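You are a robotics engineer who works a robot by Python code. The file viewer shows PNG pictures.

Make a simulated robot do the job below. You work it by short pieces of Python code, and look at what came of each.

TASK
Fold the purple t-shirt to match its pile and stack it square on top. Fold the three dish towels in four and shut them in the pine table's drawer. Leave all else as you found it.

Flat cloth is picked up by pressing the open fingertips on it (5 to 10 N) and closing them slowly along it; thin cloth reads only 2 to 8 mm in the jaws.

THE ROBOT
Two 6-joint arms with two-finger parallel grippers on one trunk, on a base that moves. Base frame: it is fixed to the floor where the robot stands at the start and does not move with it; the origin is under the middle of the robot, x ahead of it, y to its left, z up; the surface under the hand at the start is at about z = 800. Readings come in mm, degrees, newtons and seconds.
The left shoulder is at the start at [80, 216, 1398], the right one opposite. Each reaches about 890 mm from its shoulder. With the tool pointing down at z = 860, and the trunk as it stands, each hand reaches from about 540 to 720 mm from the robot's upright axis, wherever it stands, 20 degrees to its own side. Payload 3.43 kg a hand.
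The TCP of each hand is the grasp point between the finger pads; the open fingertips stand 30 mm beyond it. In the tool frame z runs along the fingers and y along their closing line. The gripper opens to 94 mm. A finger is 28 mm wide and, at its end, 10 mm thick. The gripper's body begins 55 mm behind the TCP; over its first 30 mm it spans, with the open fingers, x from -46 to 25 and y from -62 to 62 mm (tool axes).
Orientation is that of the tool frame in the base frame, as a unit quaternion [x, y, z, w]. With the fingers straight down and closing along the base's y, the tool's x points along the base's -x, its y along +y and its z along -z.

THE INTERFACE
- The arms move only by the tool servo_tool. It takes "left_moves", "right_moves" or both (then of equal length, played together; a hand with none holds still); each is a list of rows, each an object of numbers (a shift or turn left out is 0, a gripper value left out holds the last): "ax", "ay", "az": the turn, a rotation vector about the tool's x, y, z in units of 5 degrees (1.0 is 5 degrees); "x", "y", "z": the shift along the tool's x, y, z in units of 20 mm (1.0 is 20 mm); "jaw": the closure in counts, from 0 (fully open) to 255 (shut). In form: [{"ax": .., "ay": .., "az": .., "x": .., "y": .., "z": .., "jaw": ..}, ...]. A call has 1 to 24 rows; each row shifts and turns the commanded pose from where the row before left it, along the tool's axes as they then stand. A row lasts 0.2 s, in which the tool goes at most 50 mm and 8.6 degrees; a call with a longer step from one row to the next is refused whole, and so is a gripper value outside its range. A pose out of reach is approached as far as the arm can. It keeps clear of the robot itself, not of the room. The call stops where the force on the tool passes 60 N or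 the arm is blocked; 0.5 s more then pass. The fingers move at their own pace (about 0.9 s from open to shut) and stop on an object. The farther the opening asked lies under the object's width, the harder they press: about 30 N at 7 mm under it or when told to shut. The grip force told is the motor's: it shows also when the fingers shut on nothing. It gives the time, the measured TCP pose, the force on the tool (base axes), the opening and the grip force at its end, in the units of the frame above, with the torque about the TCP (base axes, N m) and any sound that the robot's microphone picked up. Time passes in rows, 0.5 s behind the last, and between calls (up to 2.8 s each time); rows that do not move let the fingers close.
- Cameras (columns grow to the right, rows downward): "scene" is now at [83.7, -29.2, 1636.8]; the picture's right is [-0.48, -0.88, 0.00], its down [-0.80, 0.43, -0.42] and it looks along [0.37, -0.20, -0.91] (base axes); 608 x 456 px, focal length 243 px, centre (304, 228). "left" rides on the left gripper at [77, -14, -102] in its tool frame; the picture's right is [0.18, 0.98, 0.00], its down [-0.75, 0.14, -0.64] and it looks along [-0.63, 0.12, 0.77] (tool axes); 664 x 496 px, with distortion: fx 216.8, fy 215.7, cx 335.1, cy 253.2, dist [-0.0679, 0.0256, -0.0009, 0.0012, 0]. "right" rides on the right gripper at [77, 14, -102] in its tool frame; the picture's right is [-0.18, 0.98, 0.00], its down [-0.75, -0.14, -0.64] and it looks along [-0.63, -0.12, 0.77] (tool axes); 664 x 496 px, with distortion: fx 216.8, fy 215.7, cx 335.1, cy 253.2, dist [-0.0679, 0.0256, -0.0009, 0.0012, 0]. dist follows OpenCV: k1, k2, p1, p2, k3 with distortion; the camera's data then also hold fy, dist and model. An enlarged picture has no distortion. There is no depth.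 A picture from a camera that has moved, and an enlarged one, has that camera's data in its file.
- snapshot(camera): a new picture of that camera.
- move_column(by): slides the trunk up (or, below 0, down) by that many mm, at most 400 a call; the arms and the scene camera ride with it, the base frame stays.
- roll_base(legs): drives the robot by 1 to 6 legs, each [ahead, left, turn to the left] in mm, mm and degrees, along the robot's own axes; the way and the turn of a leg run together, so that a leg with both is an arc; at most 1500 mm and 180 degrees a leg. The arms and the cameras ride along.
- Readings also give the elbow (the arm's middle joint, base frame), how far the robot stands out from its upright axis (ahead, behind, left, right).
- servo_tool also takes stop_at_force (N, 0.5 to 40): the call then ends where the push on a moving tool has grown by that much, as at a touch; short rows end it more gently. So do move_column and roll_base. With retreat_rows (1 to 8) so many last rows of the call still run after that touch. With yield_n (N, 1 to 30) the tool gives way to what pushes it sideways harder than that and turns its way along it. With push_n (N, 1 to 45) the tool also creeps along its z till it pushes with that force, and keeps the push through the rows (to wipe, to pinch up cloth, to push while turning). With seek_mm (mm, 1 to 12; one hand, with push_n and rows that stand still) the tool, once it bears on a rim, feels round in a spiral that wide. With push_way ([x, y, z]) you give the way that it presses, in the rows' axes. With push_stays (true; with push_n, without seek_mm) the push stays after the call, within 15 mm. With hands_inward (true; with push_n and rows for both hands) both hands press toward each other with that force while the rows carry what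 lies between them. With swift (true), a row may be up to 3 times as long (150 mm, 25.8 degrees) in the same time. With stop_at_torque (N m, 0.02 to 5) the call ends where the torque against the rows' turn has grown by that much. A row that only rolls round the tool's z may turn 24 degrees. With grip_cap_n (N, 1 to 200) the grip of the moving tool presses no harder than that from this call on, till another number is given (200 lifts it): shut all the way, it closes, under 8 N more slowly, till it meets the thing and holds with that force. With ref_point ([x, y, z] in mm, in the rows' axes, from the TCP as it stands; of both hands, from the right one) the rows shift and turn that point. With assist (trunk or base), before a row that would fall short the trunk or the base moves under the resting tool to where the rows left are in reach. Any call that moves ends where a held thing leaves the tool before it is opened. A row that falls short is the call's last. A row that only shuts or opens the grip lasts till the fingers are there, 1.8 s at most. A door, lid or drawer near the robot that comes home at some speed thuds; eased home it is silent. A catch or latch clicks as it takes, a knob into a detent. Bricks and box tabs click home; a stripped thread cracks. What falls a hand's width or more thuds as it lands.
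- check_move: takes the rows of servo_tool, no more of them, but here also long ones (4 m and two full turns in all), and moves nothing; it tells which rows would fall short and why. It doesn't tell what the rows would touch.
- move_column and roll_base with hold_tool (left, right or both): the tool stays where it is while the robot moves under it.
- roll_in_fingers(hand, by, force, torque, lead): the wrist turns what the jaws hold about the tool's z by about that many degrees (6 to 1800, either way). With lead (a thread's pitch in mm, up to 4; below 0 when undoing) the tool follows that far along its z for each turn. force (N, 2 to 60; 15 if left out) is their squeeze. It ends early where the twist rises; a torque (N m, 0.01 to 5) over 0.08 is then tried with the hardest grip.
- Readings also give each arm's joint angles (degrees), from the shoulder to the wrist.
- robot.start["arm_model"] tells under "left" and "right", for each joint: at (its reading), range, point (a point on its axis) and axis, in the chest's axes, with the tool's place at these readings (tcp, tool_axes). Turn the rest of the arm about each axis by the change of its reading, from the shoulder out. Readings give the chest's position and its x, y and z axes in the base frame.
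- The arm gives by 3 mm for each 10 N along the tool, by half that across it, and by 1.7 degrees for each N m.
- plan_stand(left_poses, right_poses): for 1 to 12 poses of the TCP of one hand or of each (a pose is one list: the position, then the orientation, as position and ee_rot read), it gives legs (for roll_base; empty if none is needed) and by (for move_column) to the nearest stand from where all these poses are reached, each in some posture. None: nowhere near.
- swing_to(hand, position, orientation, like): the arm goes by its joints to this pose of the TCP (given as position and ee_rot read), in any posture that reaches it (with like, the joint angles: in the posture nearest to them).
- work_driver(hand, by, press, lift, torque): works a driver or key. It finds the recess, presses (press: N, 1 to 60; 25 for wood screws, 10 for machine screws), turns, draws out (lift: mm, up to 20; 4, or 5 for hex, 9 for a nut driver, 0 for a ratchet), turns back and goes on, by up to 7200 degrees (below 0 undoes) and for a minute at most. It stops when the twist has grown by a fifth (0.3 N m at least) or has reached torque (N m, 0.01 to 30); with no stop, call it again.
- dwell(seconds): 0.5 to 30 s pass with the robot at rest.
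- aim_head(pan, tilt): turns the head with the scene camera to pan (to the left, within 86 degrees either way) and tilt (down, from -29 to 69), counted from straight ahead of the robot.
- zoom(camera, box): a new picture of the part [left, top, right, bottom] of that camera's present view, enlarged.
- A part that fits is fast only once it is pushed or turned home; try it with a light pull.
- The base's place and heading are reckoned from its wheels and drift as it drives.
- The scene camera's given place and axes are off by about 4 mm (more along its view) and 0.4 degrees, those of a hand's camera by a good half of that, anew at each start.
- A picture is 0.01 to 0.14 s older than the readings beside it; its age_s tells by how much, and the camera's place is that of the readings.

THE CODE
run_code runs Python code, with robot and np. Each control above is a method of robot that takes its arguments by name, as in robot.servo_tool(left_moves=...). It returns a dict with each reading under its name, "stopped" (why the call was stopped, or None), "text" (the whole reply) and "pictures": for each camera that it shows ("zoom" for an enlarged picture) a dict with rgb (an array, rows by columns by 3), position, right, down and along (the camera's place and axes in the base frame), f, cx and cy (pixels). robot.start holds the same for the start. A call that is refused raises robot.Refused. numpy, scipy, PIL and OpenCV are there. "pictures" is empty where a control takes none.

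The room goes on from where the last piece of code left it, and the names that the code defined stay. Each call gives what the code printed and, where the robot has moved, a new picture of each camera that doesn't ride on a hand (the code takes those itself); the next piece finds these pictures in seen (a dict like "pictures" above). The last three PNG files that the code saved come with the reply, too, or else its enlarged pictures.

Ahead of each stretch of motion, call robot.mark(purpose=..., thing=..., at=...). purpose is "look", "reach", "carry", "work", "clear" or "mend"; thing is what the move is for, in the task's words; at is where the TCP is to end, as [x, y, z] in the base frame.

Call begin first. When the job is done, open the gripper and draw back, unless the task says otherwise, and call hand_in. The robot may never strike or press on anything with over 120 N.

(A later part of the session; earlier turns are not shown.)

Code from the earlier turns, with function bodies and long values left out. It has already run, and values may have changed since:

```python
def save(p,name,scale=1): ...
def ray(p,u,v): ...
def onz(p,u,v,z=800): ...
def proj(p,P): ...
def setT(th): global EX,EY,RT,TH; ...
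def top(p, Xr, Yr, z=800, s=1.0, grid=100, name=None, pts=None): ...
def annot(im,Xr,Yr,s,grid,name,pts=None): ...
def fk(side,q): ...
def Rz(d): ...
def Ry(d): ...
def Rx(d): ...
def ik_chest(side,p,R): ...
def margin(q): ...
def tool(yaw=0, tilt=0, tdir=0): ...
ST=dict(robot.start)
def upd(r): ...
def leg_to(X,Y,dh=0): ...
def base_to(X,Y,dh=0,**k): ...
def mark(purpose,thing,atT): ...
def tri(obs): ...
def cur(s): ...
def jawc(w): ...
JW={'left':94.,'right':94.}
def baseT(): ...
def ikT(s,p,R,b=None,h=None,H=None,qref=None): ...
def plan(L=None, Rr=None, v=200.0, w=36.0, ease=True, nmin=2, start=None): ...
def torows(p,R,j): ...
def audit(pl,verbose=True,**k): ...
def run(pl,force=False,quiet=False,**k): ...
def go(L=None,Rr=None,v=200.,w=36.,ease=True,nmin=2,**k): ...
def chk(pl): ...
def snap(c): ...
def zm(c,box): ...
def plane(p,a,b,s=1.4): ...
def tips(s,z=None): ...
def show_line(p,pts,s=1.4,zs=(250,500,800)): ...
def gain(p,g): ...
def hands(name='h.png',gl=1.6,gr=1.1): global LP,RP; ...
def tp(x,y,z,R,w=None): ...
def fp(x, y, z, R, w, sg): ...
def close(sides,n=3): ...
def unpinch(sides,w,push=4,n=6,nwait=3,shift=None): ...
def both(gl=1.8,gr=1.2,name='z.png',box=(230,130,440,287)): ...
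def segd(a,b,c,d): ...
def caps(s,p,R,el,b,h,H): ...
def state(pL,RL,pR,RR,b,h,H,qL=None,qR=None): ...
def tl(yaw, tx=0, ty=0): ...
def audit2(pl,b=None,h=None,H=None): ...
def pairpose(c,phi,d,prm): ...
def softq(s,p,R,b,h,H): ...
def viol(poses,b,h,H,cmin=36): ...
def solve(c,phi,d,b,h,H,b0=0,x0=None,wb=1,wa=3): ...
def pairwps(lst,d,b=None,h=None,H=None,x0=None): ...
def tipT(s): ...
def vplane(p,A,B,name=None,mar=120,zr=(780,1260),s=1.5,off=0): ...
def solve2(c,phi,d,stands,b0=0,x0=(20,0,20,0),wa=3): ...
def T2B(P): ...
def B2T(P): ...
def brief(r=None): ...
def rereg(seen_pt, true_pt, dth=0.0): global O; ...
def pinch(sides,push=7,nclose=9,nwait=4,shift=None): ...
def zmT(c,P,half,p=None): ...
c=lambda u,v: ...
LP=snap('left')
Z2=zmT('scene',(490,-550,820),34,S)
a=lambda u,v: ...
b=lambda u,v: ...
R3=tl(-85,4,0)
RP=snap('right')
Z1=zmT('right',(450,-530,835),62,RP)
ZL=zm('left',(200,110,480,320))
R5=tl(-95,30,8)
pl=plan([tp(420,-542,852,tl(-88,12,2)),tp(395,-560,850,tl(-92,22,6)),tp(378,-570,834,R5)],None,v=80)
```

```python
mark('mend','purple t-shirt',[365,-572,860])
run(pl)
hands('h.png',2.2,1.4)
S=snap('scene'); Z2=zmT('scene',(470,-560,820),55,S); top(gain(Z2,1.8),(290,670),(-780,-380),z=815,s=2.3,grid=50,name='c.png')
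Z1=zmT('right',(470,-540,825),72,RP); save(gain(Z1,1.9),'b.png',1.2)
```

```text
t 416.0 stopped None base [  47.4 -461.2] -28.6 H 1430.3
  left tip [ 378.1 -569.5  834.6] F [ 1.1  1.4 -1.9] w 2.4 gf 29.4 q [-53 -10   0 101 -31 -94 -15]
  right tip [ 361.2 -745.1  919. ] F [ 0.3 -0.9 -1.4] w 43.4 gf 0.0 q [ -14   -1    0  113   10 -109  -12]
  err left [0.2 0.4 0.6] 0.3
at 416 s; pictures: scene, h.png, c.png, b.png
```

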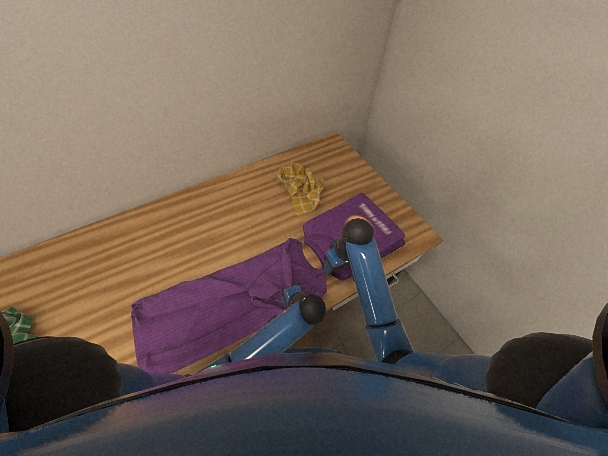

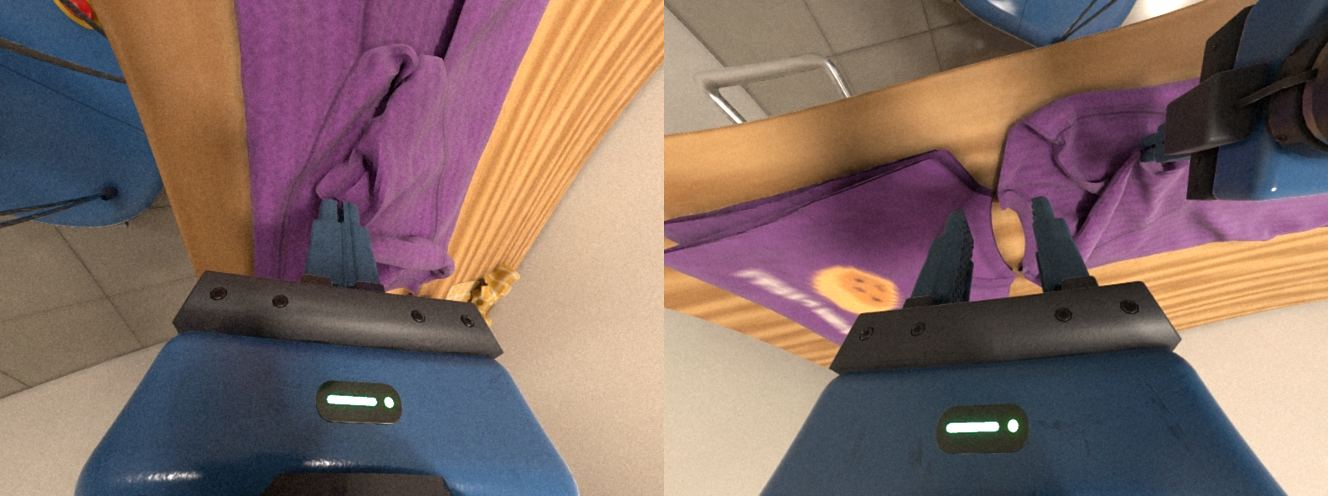

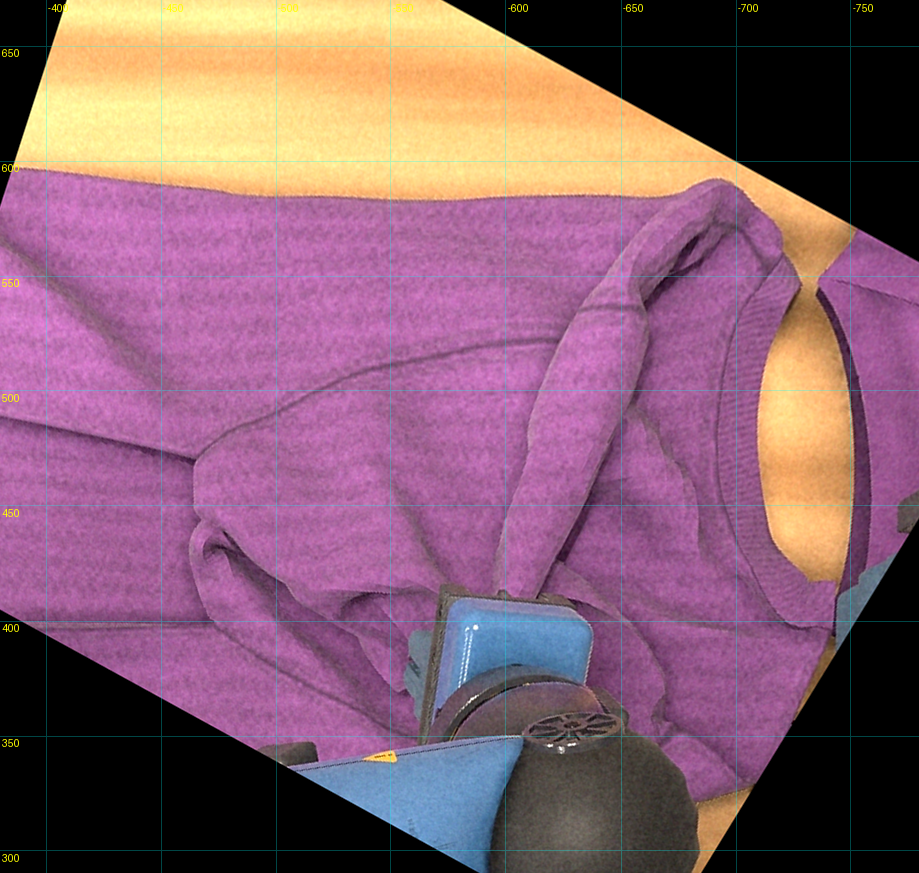

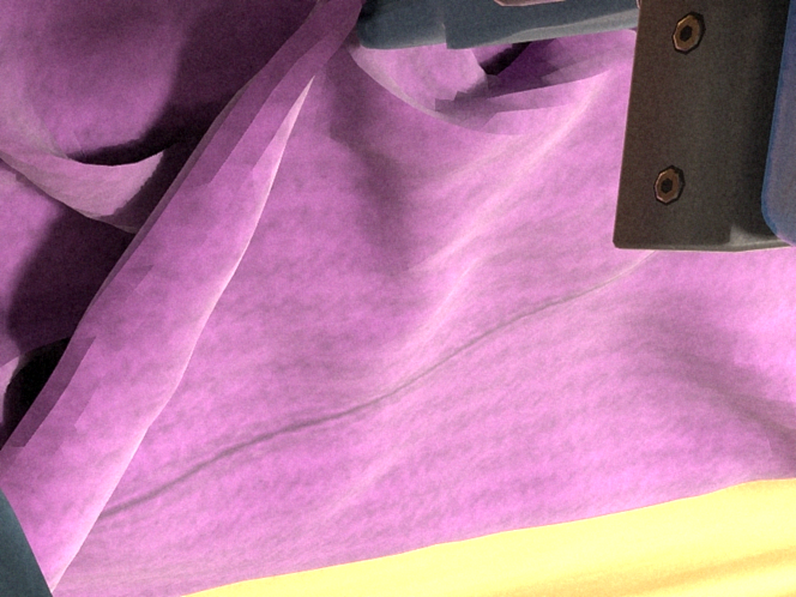

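```python
go([tp(386,-568,826,R5)],None,v=50,quiet=True)
mark('clear','purple t-shirt',[365,-575,920])
upd(robot.servo_tool(left_moves=[dict(jaw=jawc(w)) for w in (14,22,26,26)])); JW['left']=26.
RL=tl(-180,4,0); RR=tl(0,6,0)
pl=plan([tp(372,-572,856,R5,28),tp(385,-570,900,tl(-105,22,4),34),tp(500,-600,925,tl(-145,12,0),44),tp(570,-680,900,RL,50)],
        [tp(361,-745,920,tl(0,5,8),44),tp(361,-745,920,tl(0,5,8),44),tp(355,-730,915,tl(0,6,4),46),tp(348,-700,895,RR,50)],v=170,w=40)
audit(pl); audit2(pl); chk(pl)
```

```text
audit left rows 14 margin (np.float64(11.0), 9, array([ -22.,    5.,    0.,  107.,   -9., -104.,  -99.])) elbow z 1066 jump 12 end q [ -19.   24.    0.   77.   -3.  -98. -132.]
 audit right rows 14 margin (np.float64(5.9), 0, array([ -13.,   -1.,    0.,  113.,   10., -109.,  -12.])) elbow z 1066 jump 2 end q [ -27.   -6.    0.  114.    0. -102.   -2.]
 clearance [75, 74, 62, 56, 53, 50, 51, 58, 68, 77, 86, 95, 104, 98, 95]
every row is in reach
at 428 s; pictures: scene
```

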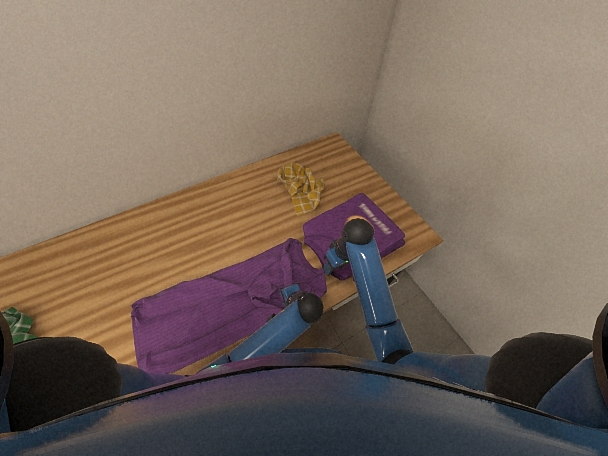

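```python
mark('reach','purple t-shirt',[567,-688,842])
run(pl)
hands('h.png',2.1,1.4)
top(gain(LP,2.4),(400,660),(-780,-480),z=815,s=3.0,grid=50,name='a.png')
top(gain(RP,1.6),(280,540),(-780,-480),z=815,s=3.0,grid=50,name='b.png')
```

```text
t 431.1 stopped None base [  47.4 -461.2] -28.6 H 1430.3
  left tip [ 569.7 -680.3  900.8] F [ 1.9  0.2 -0.5] w 48.6 gf 0.1 q [ -19   23    0   77   -3  -98 -132]
  right tip [ 347.7 -700.6  894.9] F [ 0.6 -2.   0.7] w 49.3 gf 0.1 q [ -27   -6    0  114    0 -102   -2]
  err left [-0.3 -0.4  0.8] 0.1
  err right [-0.2 -0.6 -0.1] 0.3
at 431 s; pictures: scene, h.png, a.png, b.png
```

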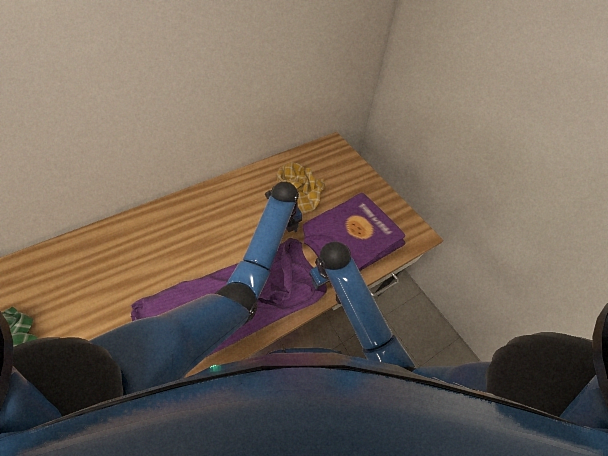

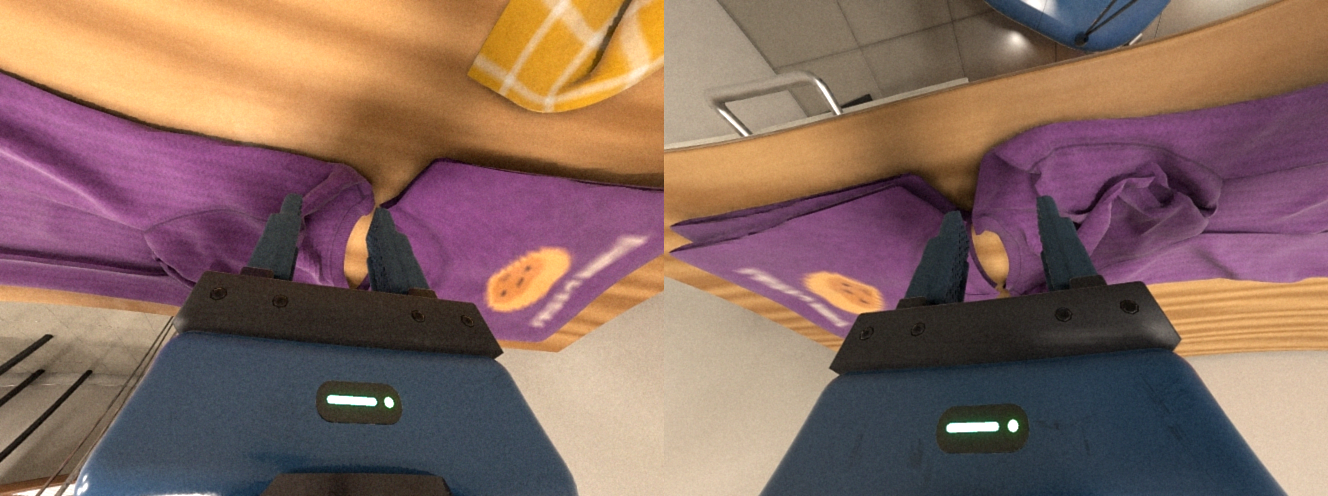

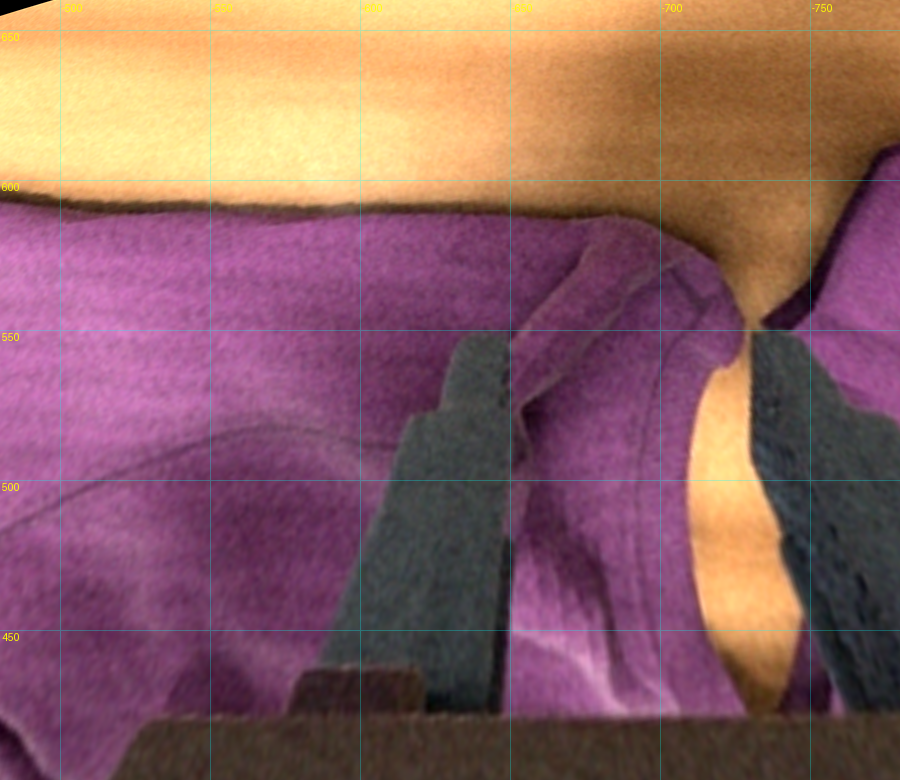

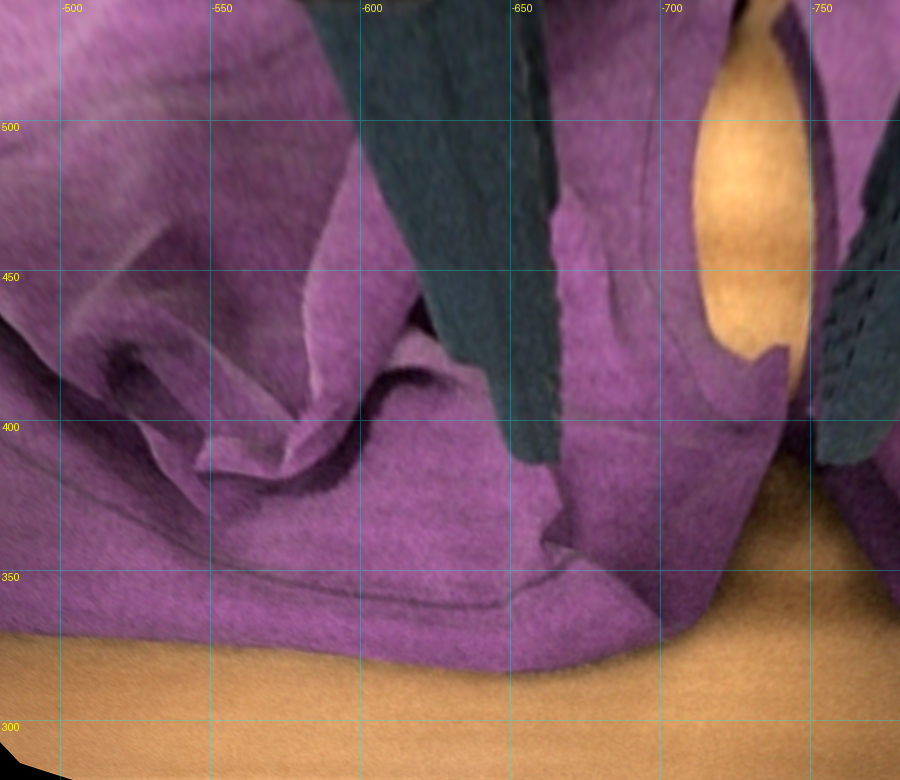

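```python
RL=tl(-180,3,0); RR=tl(0,4,0)
pl=plan([tp(571,-691,850,RL,46),tp(571,-692,812,RL,46)],[tp(343,-690,850,RR,50),tp(343,-689,812,RR,50)],v=110); audit(pl); audit2(pl); chk(pl)
run(pl,quiet=True)
pinch(['left','right'],push=7,nclose=10)
both(2.2,1.5)
```

```text
audit left rows 6 margin (np.float64(17.0), 0, array([ -19.,   24.,    0.,   77.,   -3.,  -98., -132.])) elbow z 1113 jump 5 end q [ -20.   28.    0.   55.   -2.  -80. -131.]
 audit right rows 6 margin (np.float64(12.9), 0, array([ -26.,   -6.,    0.,  114.,    0., -102.,   -2.])) elbow z 1066 jump 3 end q [-29.  -7.   0. 100.   0. -89.  -0.]
 clearance [95, 92, 87, 85, 84, 85, 86]
every row is in reach
t 441.5 stopped None base [  47.4 -461.2] -28.6 H 1430.4
  left tip [ 571.7 -691.3  805.9] F [0.7 1.6 7. ] w 5.6 gf 5.4 q [ -20   28    0   53   -2  -79 -131]
  right tip [ 343.8 -687.9  804.8] F [ 1.  -0.8  7.3] w 5.2 gf 5.5 q [-29  -7   0  98   0 -87   0]
at 442 s; pictures: scene, z.png
```

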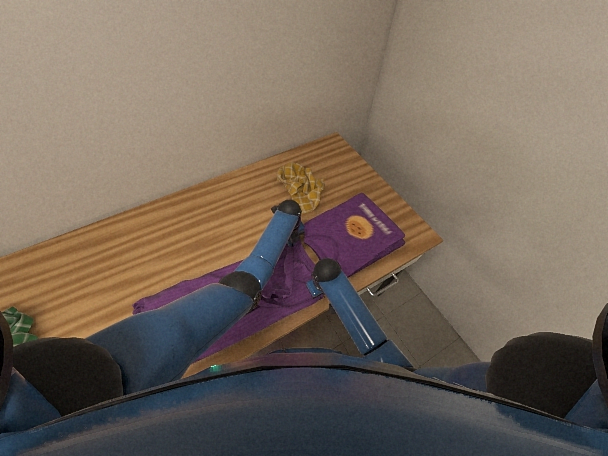

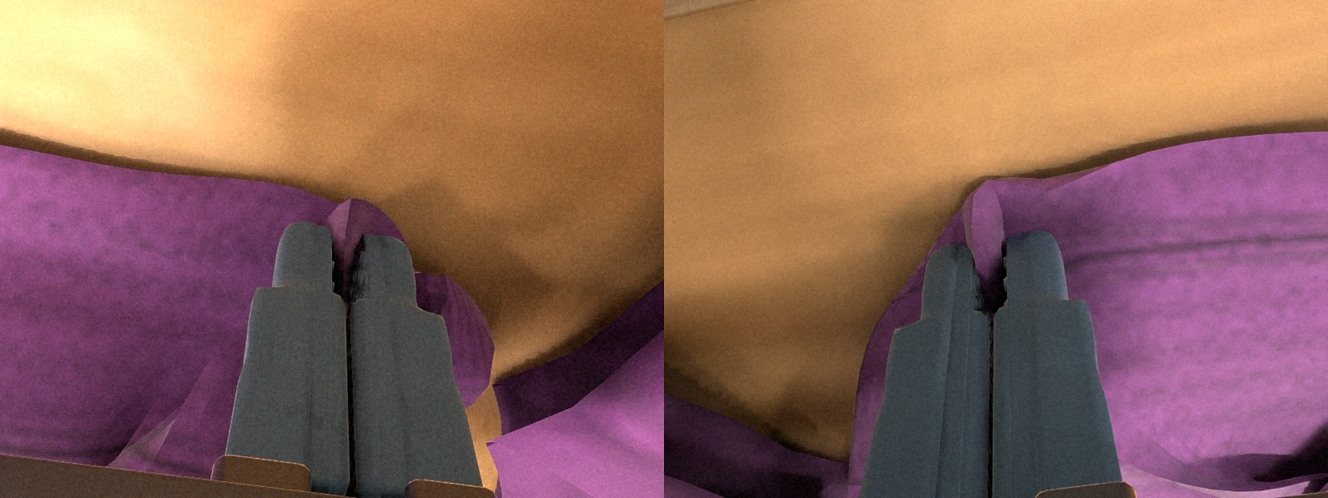

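```python
RL=tl(-180,3,-6); RR=tl(0,6,-4)
pl=plan([tp(572,-686,830,tl(-180,3,0)),tp(574,-660,870,tl(-180,3,-3)),tp(577,-625,890,RL)],[tp(344,-683,830,tl(0,4,0)),tp(345,-657,870,tl(0,5,-2)),tp(347,-622,890,RR)],v=90); audit(pl); audit2(pl); chk(pl)
mark('work','purple t-shirt',[605,-65,850])
run(pl,grip_cap_n=200)
hands('h.png',2.1,1.4)
```

```text
audit left rows 8 margin (np.float64(18.7), 8, array([ -12.,   15.,    0.,   87.,    3.,  -96., -139.])) elbow z 1091 jump 6 end q [ -12.   15.    0.   87.    3.  -96. -139.]
 audit right rows 8 margin (np.float64(12.9), 8, array([ -44.,   -5.,    0.,  112.,   -6., -102.,   14.])) elbow z 1066 jump 3 end q [ -44.   -5.    0.  112.   -6. -102.   14.]
 clearance [88, 86, 83, 82, 80, 78, 76, 73, 71]
every row is in reach
t 443.6 stopped None base [  47.4 -461.2] -28.6 H 1430.3
  left tip [ 577.4 -624.9  886.2] F [ 1.2  1.2 -0.6] w 3.1 gf 29.7 q [ -11   15    0   87    3  -96 -140]
  right tip [ 347.8 -622.3  886.8] F [ 0.5 -1.2 -0.4] w 4.5 gf 3.4 q [ -44   -5    0  111   -6 -102   14]
  err left [ 0.4  0.1 -3.8] 0.1
  err right [ 0.9 -0.3 -3.2] 0.3
at 444 s; pictures: scene, h.png
```

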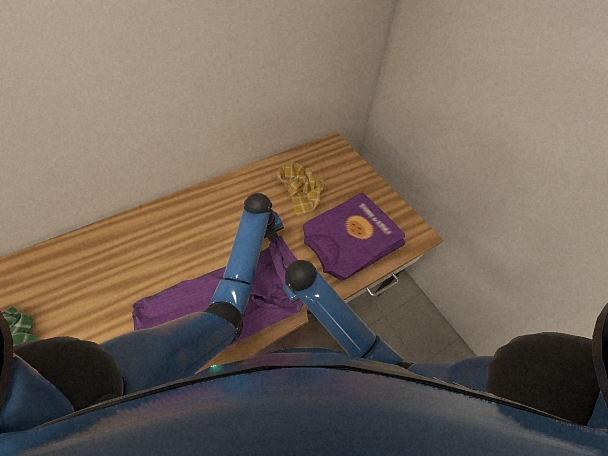

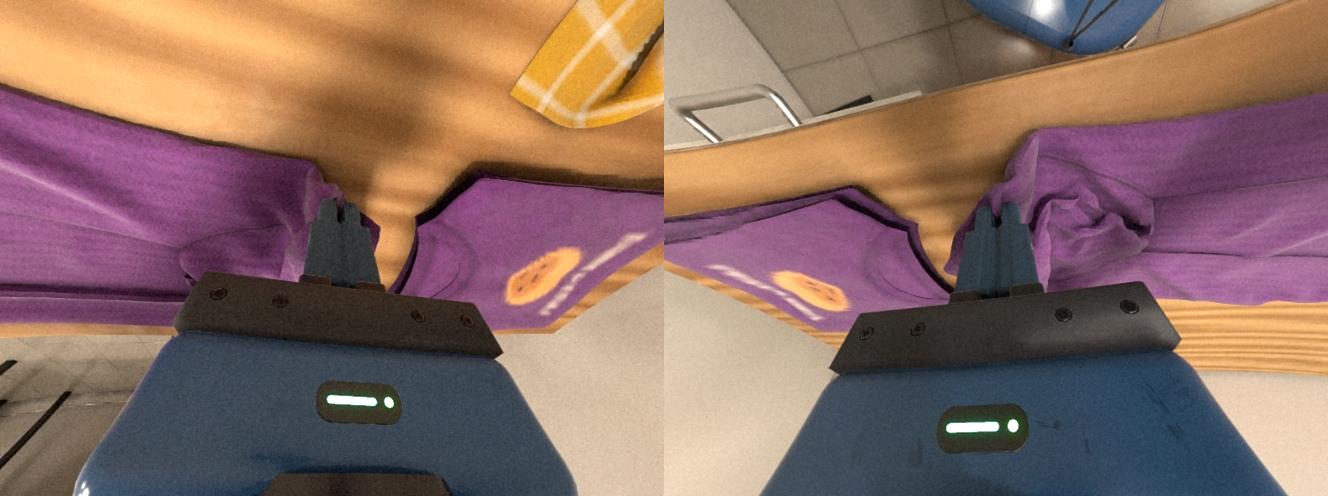

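```python
both(2.2,1.5)
S=snap('scene'); Z2=zmT('scene',(460,-630,860),48,S); save(gain(Z2,1.8),'c.png',1.5)
print({k:v for k,v in ST.items() if 'grip' in k})
```

```text
{'left_grip_width': 3.1, 'right_grip_width': 4.5}
at 444 s; pictures: z.png, c.png
```

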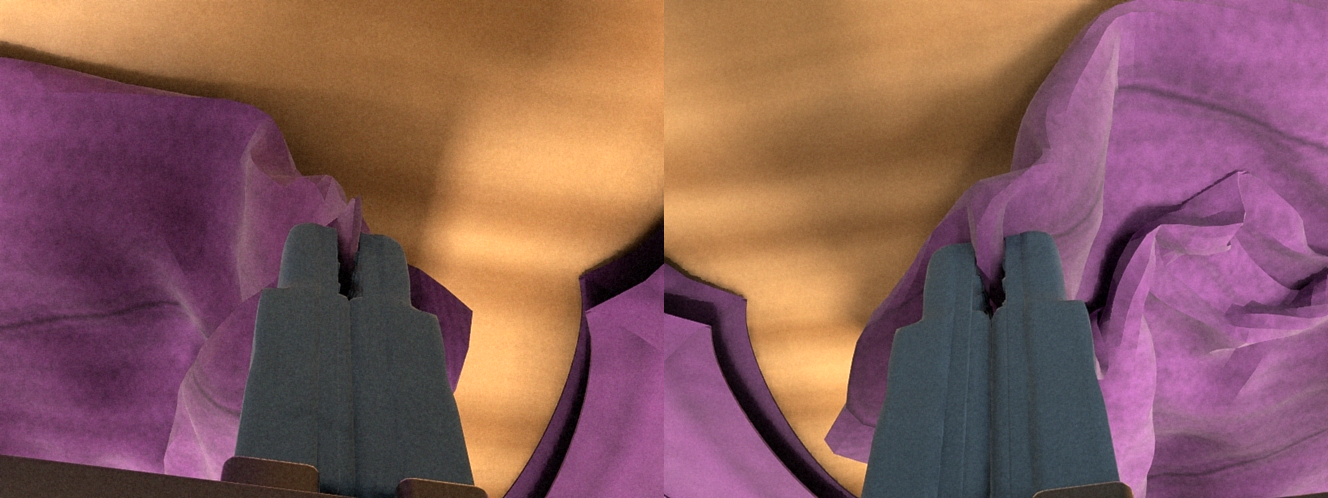

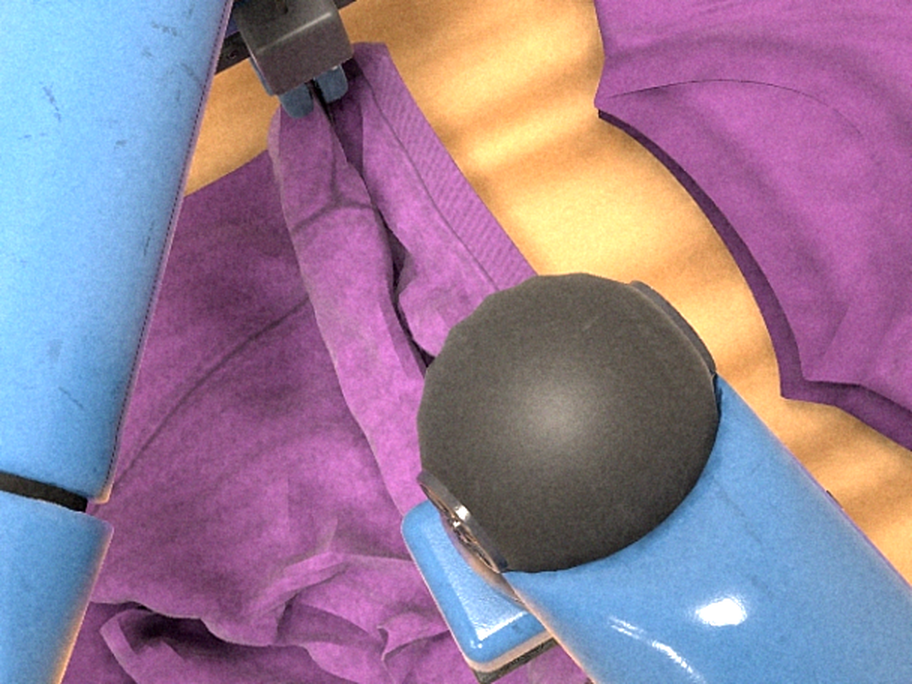

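```python
r=upd(robot.servo_tool(right_moves=[dict(jaw=255)],grip_cap_n=200)); brief(r); print(r['text'][:1500])
```

```text
t 444.0 stopped None base [  47.4 -461.2] -28.6 H 1430.3
  left tip [ 577.6 -624.8  886.3] F [ 1.3  1.3 -0.5] w 3.1 gf 30.3 q [ -11   15    0   87    3  -96 -140]
  right tip [ 347.8 -622.4  886.8] F [ 0.4 -1.   0.3] w 4.5 gf 3.6 q [ -44   -5    0  111   -5 -102   14]
time: 444.0
left_position: [240.6, -798.9, 916.1]
left_ee_rot: [0.975, -0.216, 0.014, 0.057]
left_ft_force: [1.7, 0.6, -0.5]
left_mean force: [1.62, 0.48, -0.52]
left_torque: [0.06, 0.16, 0.04]
left_grip_width: 3.1
left_finger_force: 30.3
left_joint angles: [-11.3, 15.3, 0.0, 86.6, 2.6, -95.7, -139.6]
left_elbow: [104.0, -487.0, 1091.0]
right_position: [31.5, -700.3, 916.6]
right_ee_rot: [0.215, 0.975, -0.045, 0.041]
right_ft_force: [-0.1, -1.1, 0.3]
right_mean force: [0.0, -1.05, 0.24]
right_torque: [0.18, -0.01, 0.04]
right_grip_width: 4.5
right_finger_force: 3.6
right_joint angles: [-43.7, -4.7, 0.0, 111.1, -5.4, -101.8, 13.7]
right_elbow: [-292.0, -625.0, 1066.0]
right joints allow a turn about the tool's z of: [150.0, -180.0]
trunk travel left (down, up): [-762.0, 78.0]
robot x, y, heading: [-171.3, -430.8, -53.5]
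stands out: [620.0, 360.0, 350.0, 350.0]
chest position: [-172.2, -431.3, 1430.3]
chest axes: [[0.5931, -0.8052, -0.0001], [0.8052, 0.5931, -0.0002], [0.0002, 0.0, 1.0]]
head pan, tilt: [-0.1, 58.0]
at 444 s; pictures: scene
```

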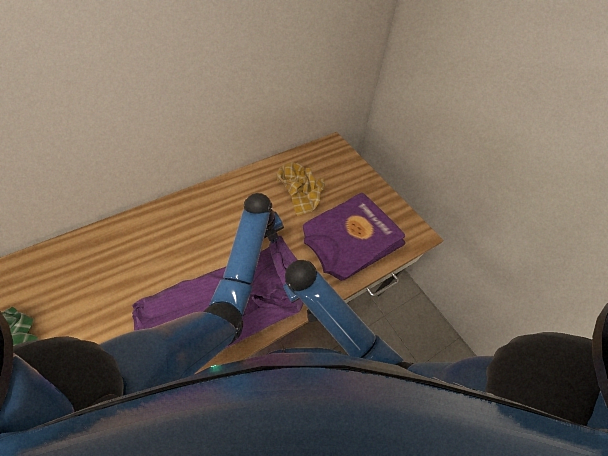

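```python
r=upd(robot.servo_tool(right_moves=[dict(jaw=255)]*3,grip_cap_n=40)); brief(r)
```

```text
t 445.1 stopped None base [  47.4 -461.2] -28.6 H 1430.3
  left tip [ 577.6 -625.1  886.2] F [ 1.4  1.1 -0.6] w 3.1 gf 30.4 q [ -11   15    0   87    3  -96 -140]
  right tip [ 347.8 -622.6  886.7] F [ 0.4 -1.   0.3] w 4.5 gf 3.9 q [ -44   -5    0  111   -5 -102   14]
at 445 s; pictures: scene
```

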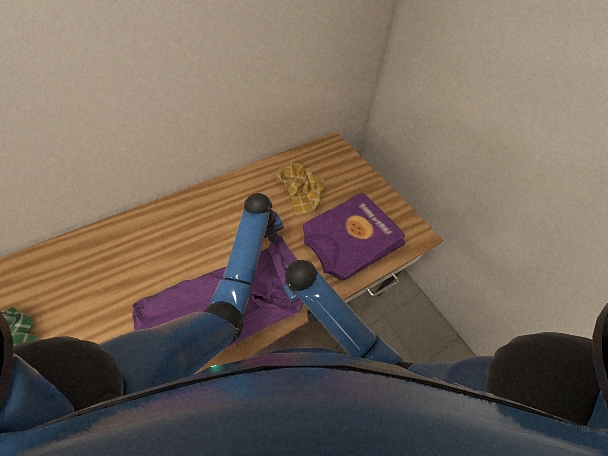

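```python
for by in (10,60,110,160,210):
  for ty in (-30,-45):
    l=tp(606,-62,822,tl(-180,0,ty)); r_=tp(376,-62,822,tl(0,8,ty))
    l0=tp(603,-150,888,tl(-180,3,-6)); r0=tp(373,-150,888,tl(0,6,-4))
    s=state(l[0],l[1],r_[0],r_[1],np.array([72,by]),-28.6,1430,np.array(ST['left_joint angles']),np.array(ST['right_joint angles']))
    s0=state(l0[0],l0[1],r0[0],r0[1],np.array([72,by]),-28.6,1430,np.array(ST['left_joint angles']),np.array(ST['right_joint angles']))
    print(by,ty,s,'| start',None if s0 is None else s0[:3])
print(baseT())
```

```text
10 -30 (np.float64(5.5), np.float64(14.5), -6, array([  12.,    4.,    0.,   85.,   29.,  -81., -166.]), array([ -70.,    9.,    0.,   77.,  -28., -101.,   40.])) | start (np.float64(18.9), np.float64(13.2), 72)
10 -45 (np.float64(-7.5), np.float64(10.6), -9, array([  20.,    3.,    0.,   79.,   46.,  -78., -180.]), array([ -75.,   18.,    0.,   59.,  -37., -104.,   46.])) | start (np.float64(18.9), np.float64(13.2), 72)
60 -30 (np.float64(11.5), np.float64(16.0), 21, array([   5.,    6.,    0.,   82.,   28.,  -77., -161.]), array([-65.,   4.,   0.,  84., -29., -99.,  34.])) | start (np.float64(21.7), np.float64(14.0), 85)
60 -45 (np.float64(-2.4), np.float64(11.4), 11, array([  12.,    5.,    0.,   77.,   45.,  -72., -174.]), array([ -70.,   11.,    0.,   68.,  -39., -104.,   40.])) | start (np.float64(21.7), np.float64(14.0), 85)
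110 -30 (np.float64(16.8), np.float64(18.7), 46, array([  -1.,   10.,    0.,   77.,   27.,  -73., -155.]), array([-58.,  -0.,   0.,  89., -30., -96.,  28.])) | start (np.float64(25.5), np.float64(14.6), 96)
110 -45 (np.float64(2.3), np.float64(13.8), 34, array([   5.,    8.,    0.,   73.,   45.,  -67., -170.]), array([ -64.,    5.,    0.,   75.,  -41., -101.,   35.])) | start (np.float64(25.5), np.float64(14.6), 96)
160 -30 (np.float64(21.3), np.float64(22.3), 68, array([  -7.,   15.,    0.,   70.,   26.,  -69., -151.]), array([-50.,  -4.,   0.,  93., -31., -93.,  21.])) | start (np.float64(31.0), np.float64(15.1), 106)
160 -45 (np.float64(6.2), np.float64(17.5), 57, array([  -1.,   12.,    0.,   68.,   44.,  -62., -166.]), array([-58.,   1.,   0.,  81., -43., -97.,  29.])) | start (np.float64(31.0), np.float64(15.1), 106)
210 -30 (np.float64(24.9), np.float64(26.7), 87, array([ -12.,   21.,    0.,   62.,   25.,  -64., -147.]), array([-42.,  -6.,   0.,  95., -31., -88.,  14.])) | start (np.float64(14.0), np.float64(15.5), 116)
210 -45 (np.float64(9.1), np.float64(22.5), 77, array([  -7.,   17.,    0.,   60.,   44.,  -56., -163.]), array([-50.,  -2.,   0.,  85., -45., -93.,  24.])) | start (np.float64(14.0), np.float64(15.5), 116)
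(array([  47.42224173, -461.23041132]), np.float64(-28.599999999999998))
at 445 s; pictures: none, as the robot has not moved
```

```python
r=base_to(76,92,-28.6); brief(r)
hands('h.png',2.1,1.4)
S=snap('scene'); Z2=zmT('scene',(480,-220,830),75,S); top(gain(Z2,1.6),(280,700),(-450,50),z=822,s=2,grid=50,name='c.png')
```

```text
t 449.8 stopped None base [74. 80.] -29.4 H 1430.3
  left tip [603.6 -91.3 886.3] F [ 1.4 -0.6 -0.8] w 3.1 gf 30.2 q [ -11   15    0   87    3  -96 -140]
  right tip [374.  -85.5 887. ] F [ 0.1 -1.3  1.4] w 4.5 gf 3.6 q [ -44   -5    0  111   -5 -102   14]
at 450 s; pictures: scene, h.png, c.png
```

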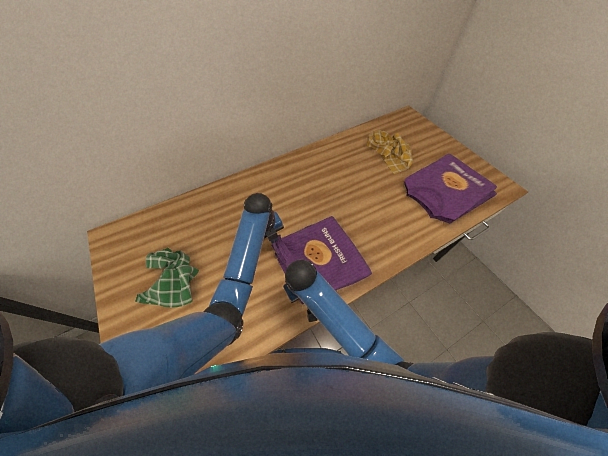

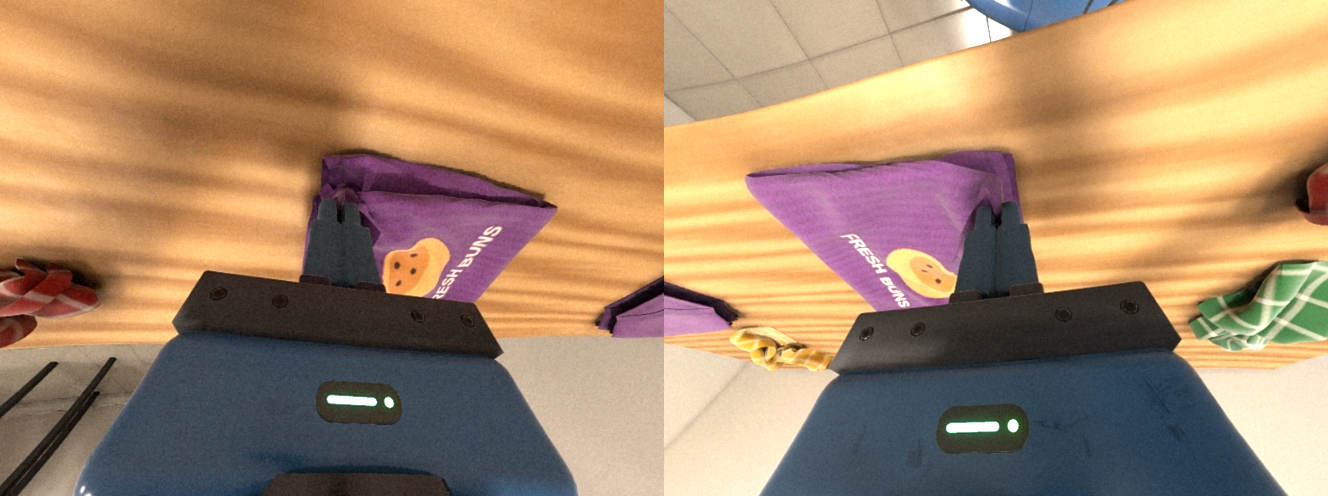

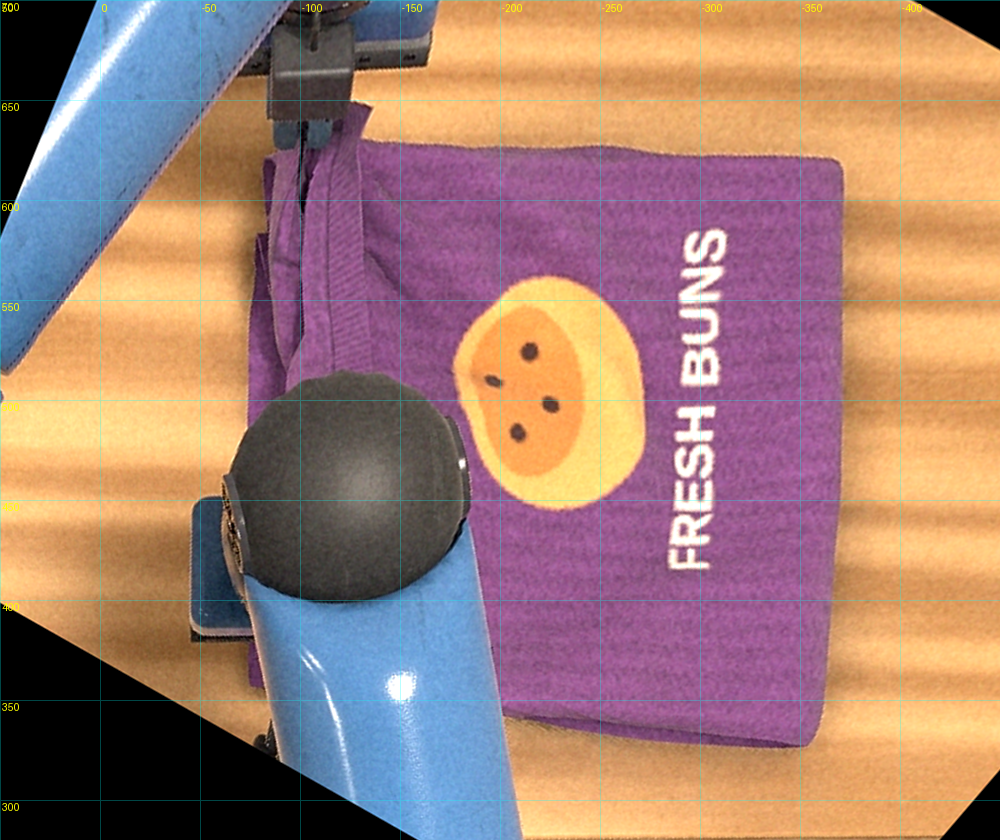

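```python
r=base_to(74,175,-29.4,hold_tool='both'); brief(r)
RL=tl(-178,0,-48); RR=tl(0,6,-48)
pl=plan([tp(604,-84,868,tl(-179,2,-26)),tp(605,-72,842,tl(-178,0,-44)),tp(605,-70,832,RL)],[tp(374,-78,868,tl(0,6,-25)),tp(373,-66,842,tl(0,6,-44)),tp(373,-64,832,RR)],v=90); audit(pl); audit2(pl); chk(pl)
```

```text
t 453.2 stopped None base [ 73.1 172.5] -29.2 H 1430.3
  left tip [603.1 -90.6 886.4] F [0.3 0.7 0.5] w 3.1 gf 29.6 q [ -19   27    0   69    2  -89 -132]
  right tip [373.6 -85.1 887. ] F [ 0.4 -1.6  1.3] w 4.5 gf 3.4 q [ -27   -6    0  113   -4 -100   -3]
 audit left rows 8 margin (np.float64(7.7), 8, array([  -2.,   12.,    0.,   67.,   47.,  -60., -164.])) elbow z 1084 jump 8 end q [  -2.   12.    0.   67.   47.  -60. -164.]
 audit right rows 8 margin (np.float64(14.5), 0, array([ -27.,   -6.,    0.,  113.,   -4., -100.,   -3.])) elbow z 1066 jump 8 end q [ -57.    1.    0.   81.  -45. -100.   27.]
 clearance [92, 89, 83, 76, 69, 61, 55, 53, 53]
every row is in reach
at 453 s; pictures: scene
```

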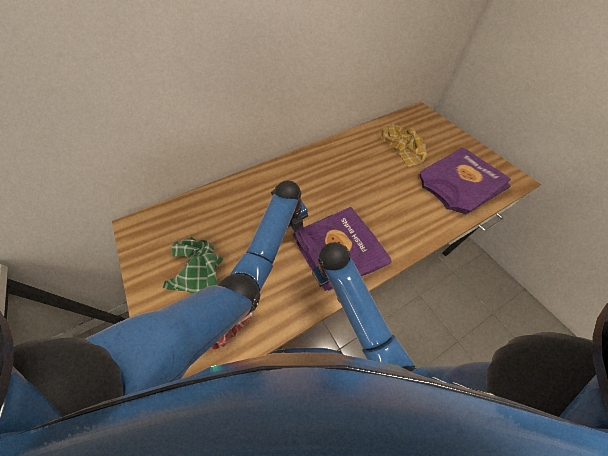

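```python
mark('work','purple t-shirt',[605,-48,852])
run(pl)
both(2.2,1.5)
S=snap('scene'); Z2=zmT('scene',(480,-200,830),70,S); top(gain(Z2,1.6),(280,700),(-450,50),z=822,s=2,grid=50,name='c.png')
```

```text
t 455.3 stopped None base [ 73.1 172.5] -29.2 H 1430.3
  left tip [604.6 -69.6 831.7] F [ 1.4 -2.   1.1] w 3.1 gf 30.3 q [  -2   12    0   68   47  -60 -164]
  right tip [373.1 -64.5 832.9] F [1.  3.6 1. ] w 4.5 gf 3.3 q [ -57    1    0   82  -45 -100   26]
  err left [-0.3  0.4 -0.2] 0.3
  err right [-0.  -0.7  1.1] 0.5
at 455 s; pictures: scene, z.png, c.png
```

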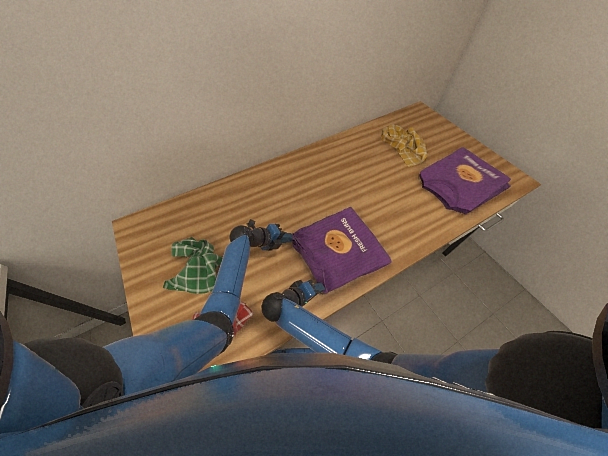

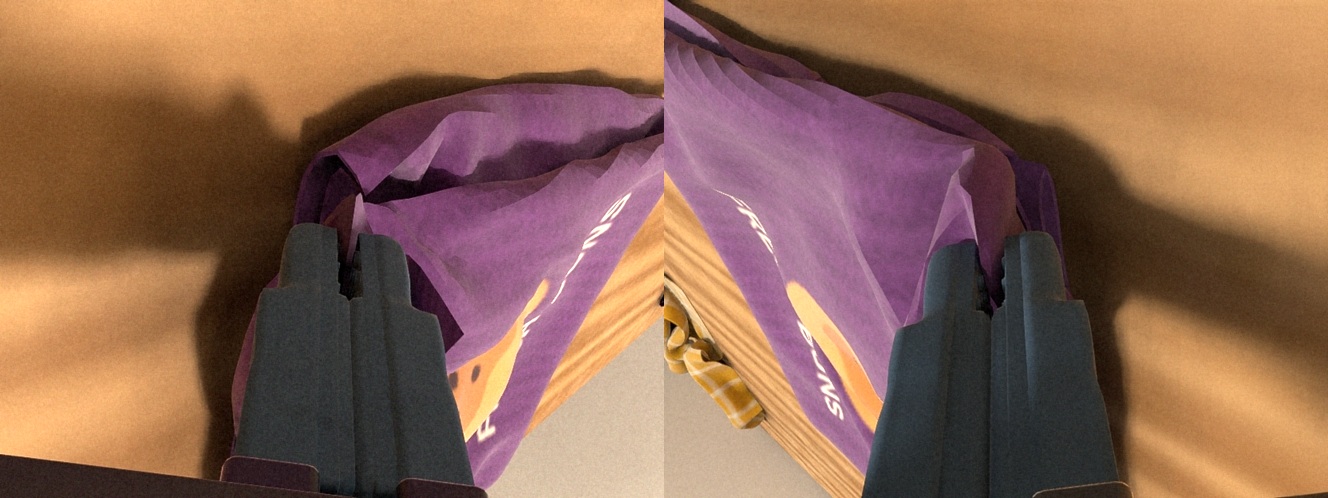

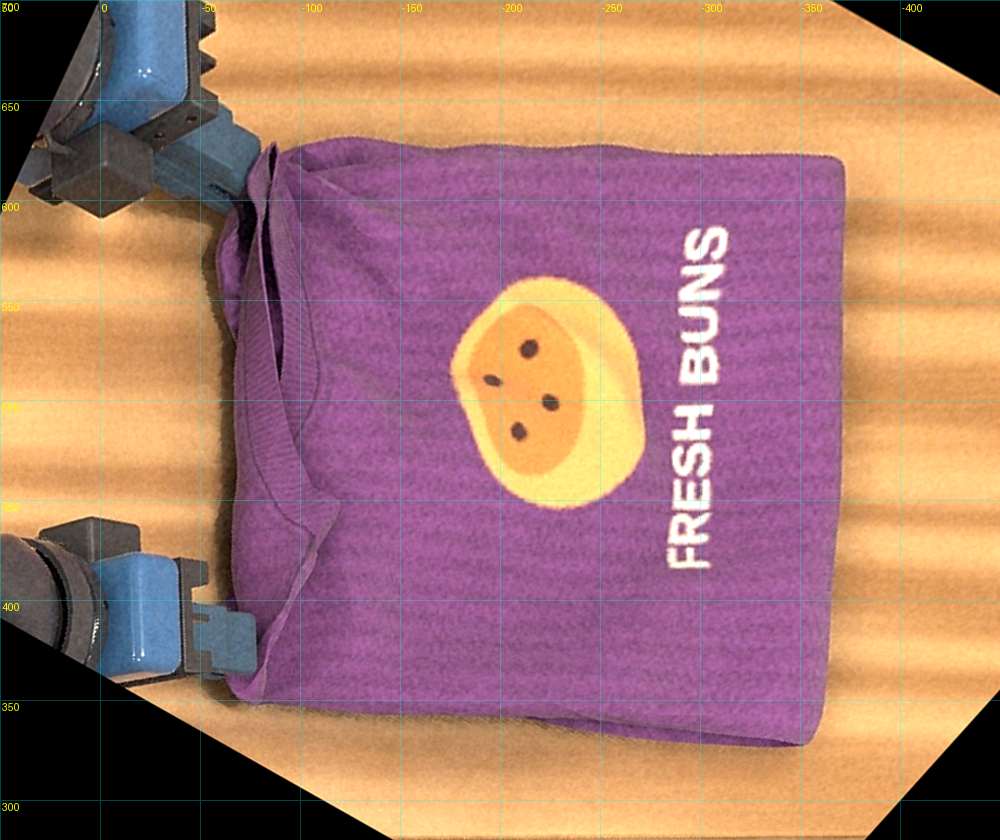

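```python
RL=tl(-176,0,-48); RR=tl(0,8,-48)
pl=plan([tp(606,-42,826,RL)],[tp(374,-37,826,RR)],v=60); audit(pl); audit2(pl)
run(pl,quiet=True)
mark('clear','purple t-shirt',[606,20,920])
mv={s+'_moves':[dict(jaw=jawc(w)) for w in (14,20,26,26)] for s in ('left','right')}
upd(robot.servo_tool(grip_cap_n=200,**mv)); JW['left']=JW['right']=26.
pl=plan([tp(606,-20,846,RL,26),tp(604,-12,900,tl(-178,0,-30),34)],[tp(372,-15,846,RR,26),tp(370,-10,900,tl(0,8,-30),34)],v=100); audit(pl); audit2(pl)
run(pl)
S=snap('scene'); Z2=zmT('scene',(480,-170,830),70,S); top(gain(Z2,1.6),(280,700),(-420,80),z=822,s=2,grid=50,name='c.png')
hands('h.png',2.1,1.4)
```

```text
audit left rows 4 margin (np.float64(6.8), 4, array([   1.,   10.,    0.,   69.,   48.,  -62., -165.])) elbow z 1080 jump 1 end q [   1.   10.    0.   69.   48.  -62. -165.]
 audit right rows 4 margin (np.float64(15.0), 4, array([ -61.,    3.,    0.,   78.,  -45., -100.,   32.])) elbow z 1069 jump 2 end q [ -61.    3.    0.   78.  -45. -100.   32.]
 clearance [54, 53, 52, 50, 49]
 audit left rows 7 margin (np.float64(7.0), 1, array([   0.,   11.,    0.,   69.,   48.,  -62., -165.])) elbow z 1076 jump 7 end q [  -2.   10.    0.   91.   25.  -85. -145.]
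 audit right rows 7 margin (np.float64(7.2), 7, array([ -57.,   -2.,    0.,  105.,  -32., -108.,   20.])) elbow z 1067 jump 8 end q [ -57.   -2.    0.  105.  -32. -108.   20.]
 clearance [54, 49, 38, 32, 31, 34, 42, 47]
t 462.7 stopped None base [ 73.1 172.5] -29.2 H 1430.3
  left tip [605.3 -51.1 832. ] F [ 0.9 -1.9  1. ] w 26.2 gf 0.0 q [   0   10    0   70   47  -62 -165]
  right tip [372.9 -62.3 832. ] F [1.8 2.6 0.5] w 26.6 gf 0.2 q [ -57    1    0   81  -45 -100   27]
  > right hand out of reach, approached as far as the arm can: row 1 (row 1: the arm would meet the robot's body; short by 14.0 mm and 0.0 degrees)
  err left [  1.4 -31.8 -74. ] 18.1
  err right [  4.1 -45.  -73.8] 18.0
at 463 s; pictures: scene, c.png, h.png
```

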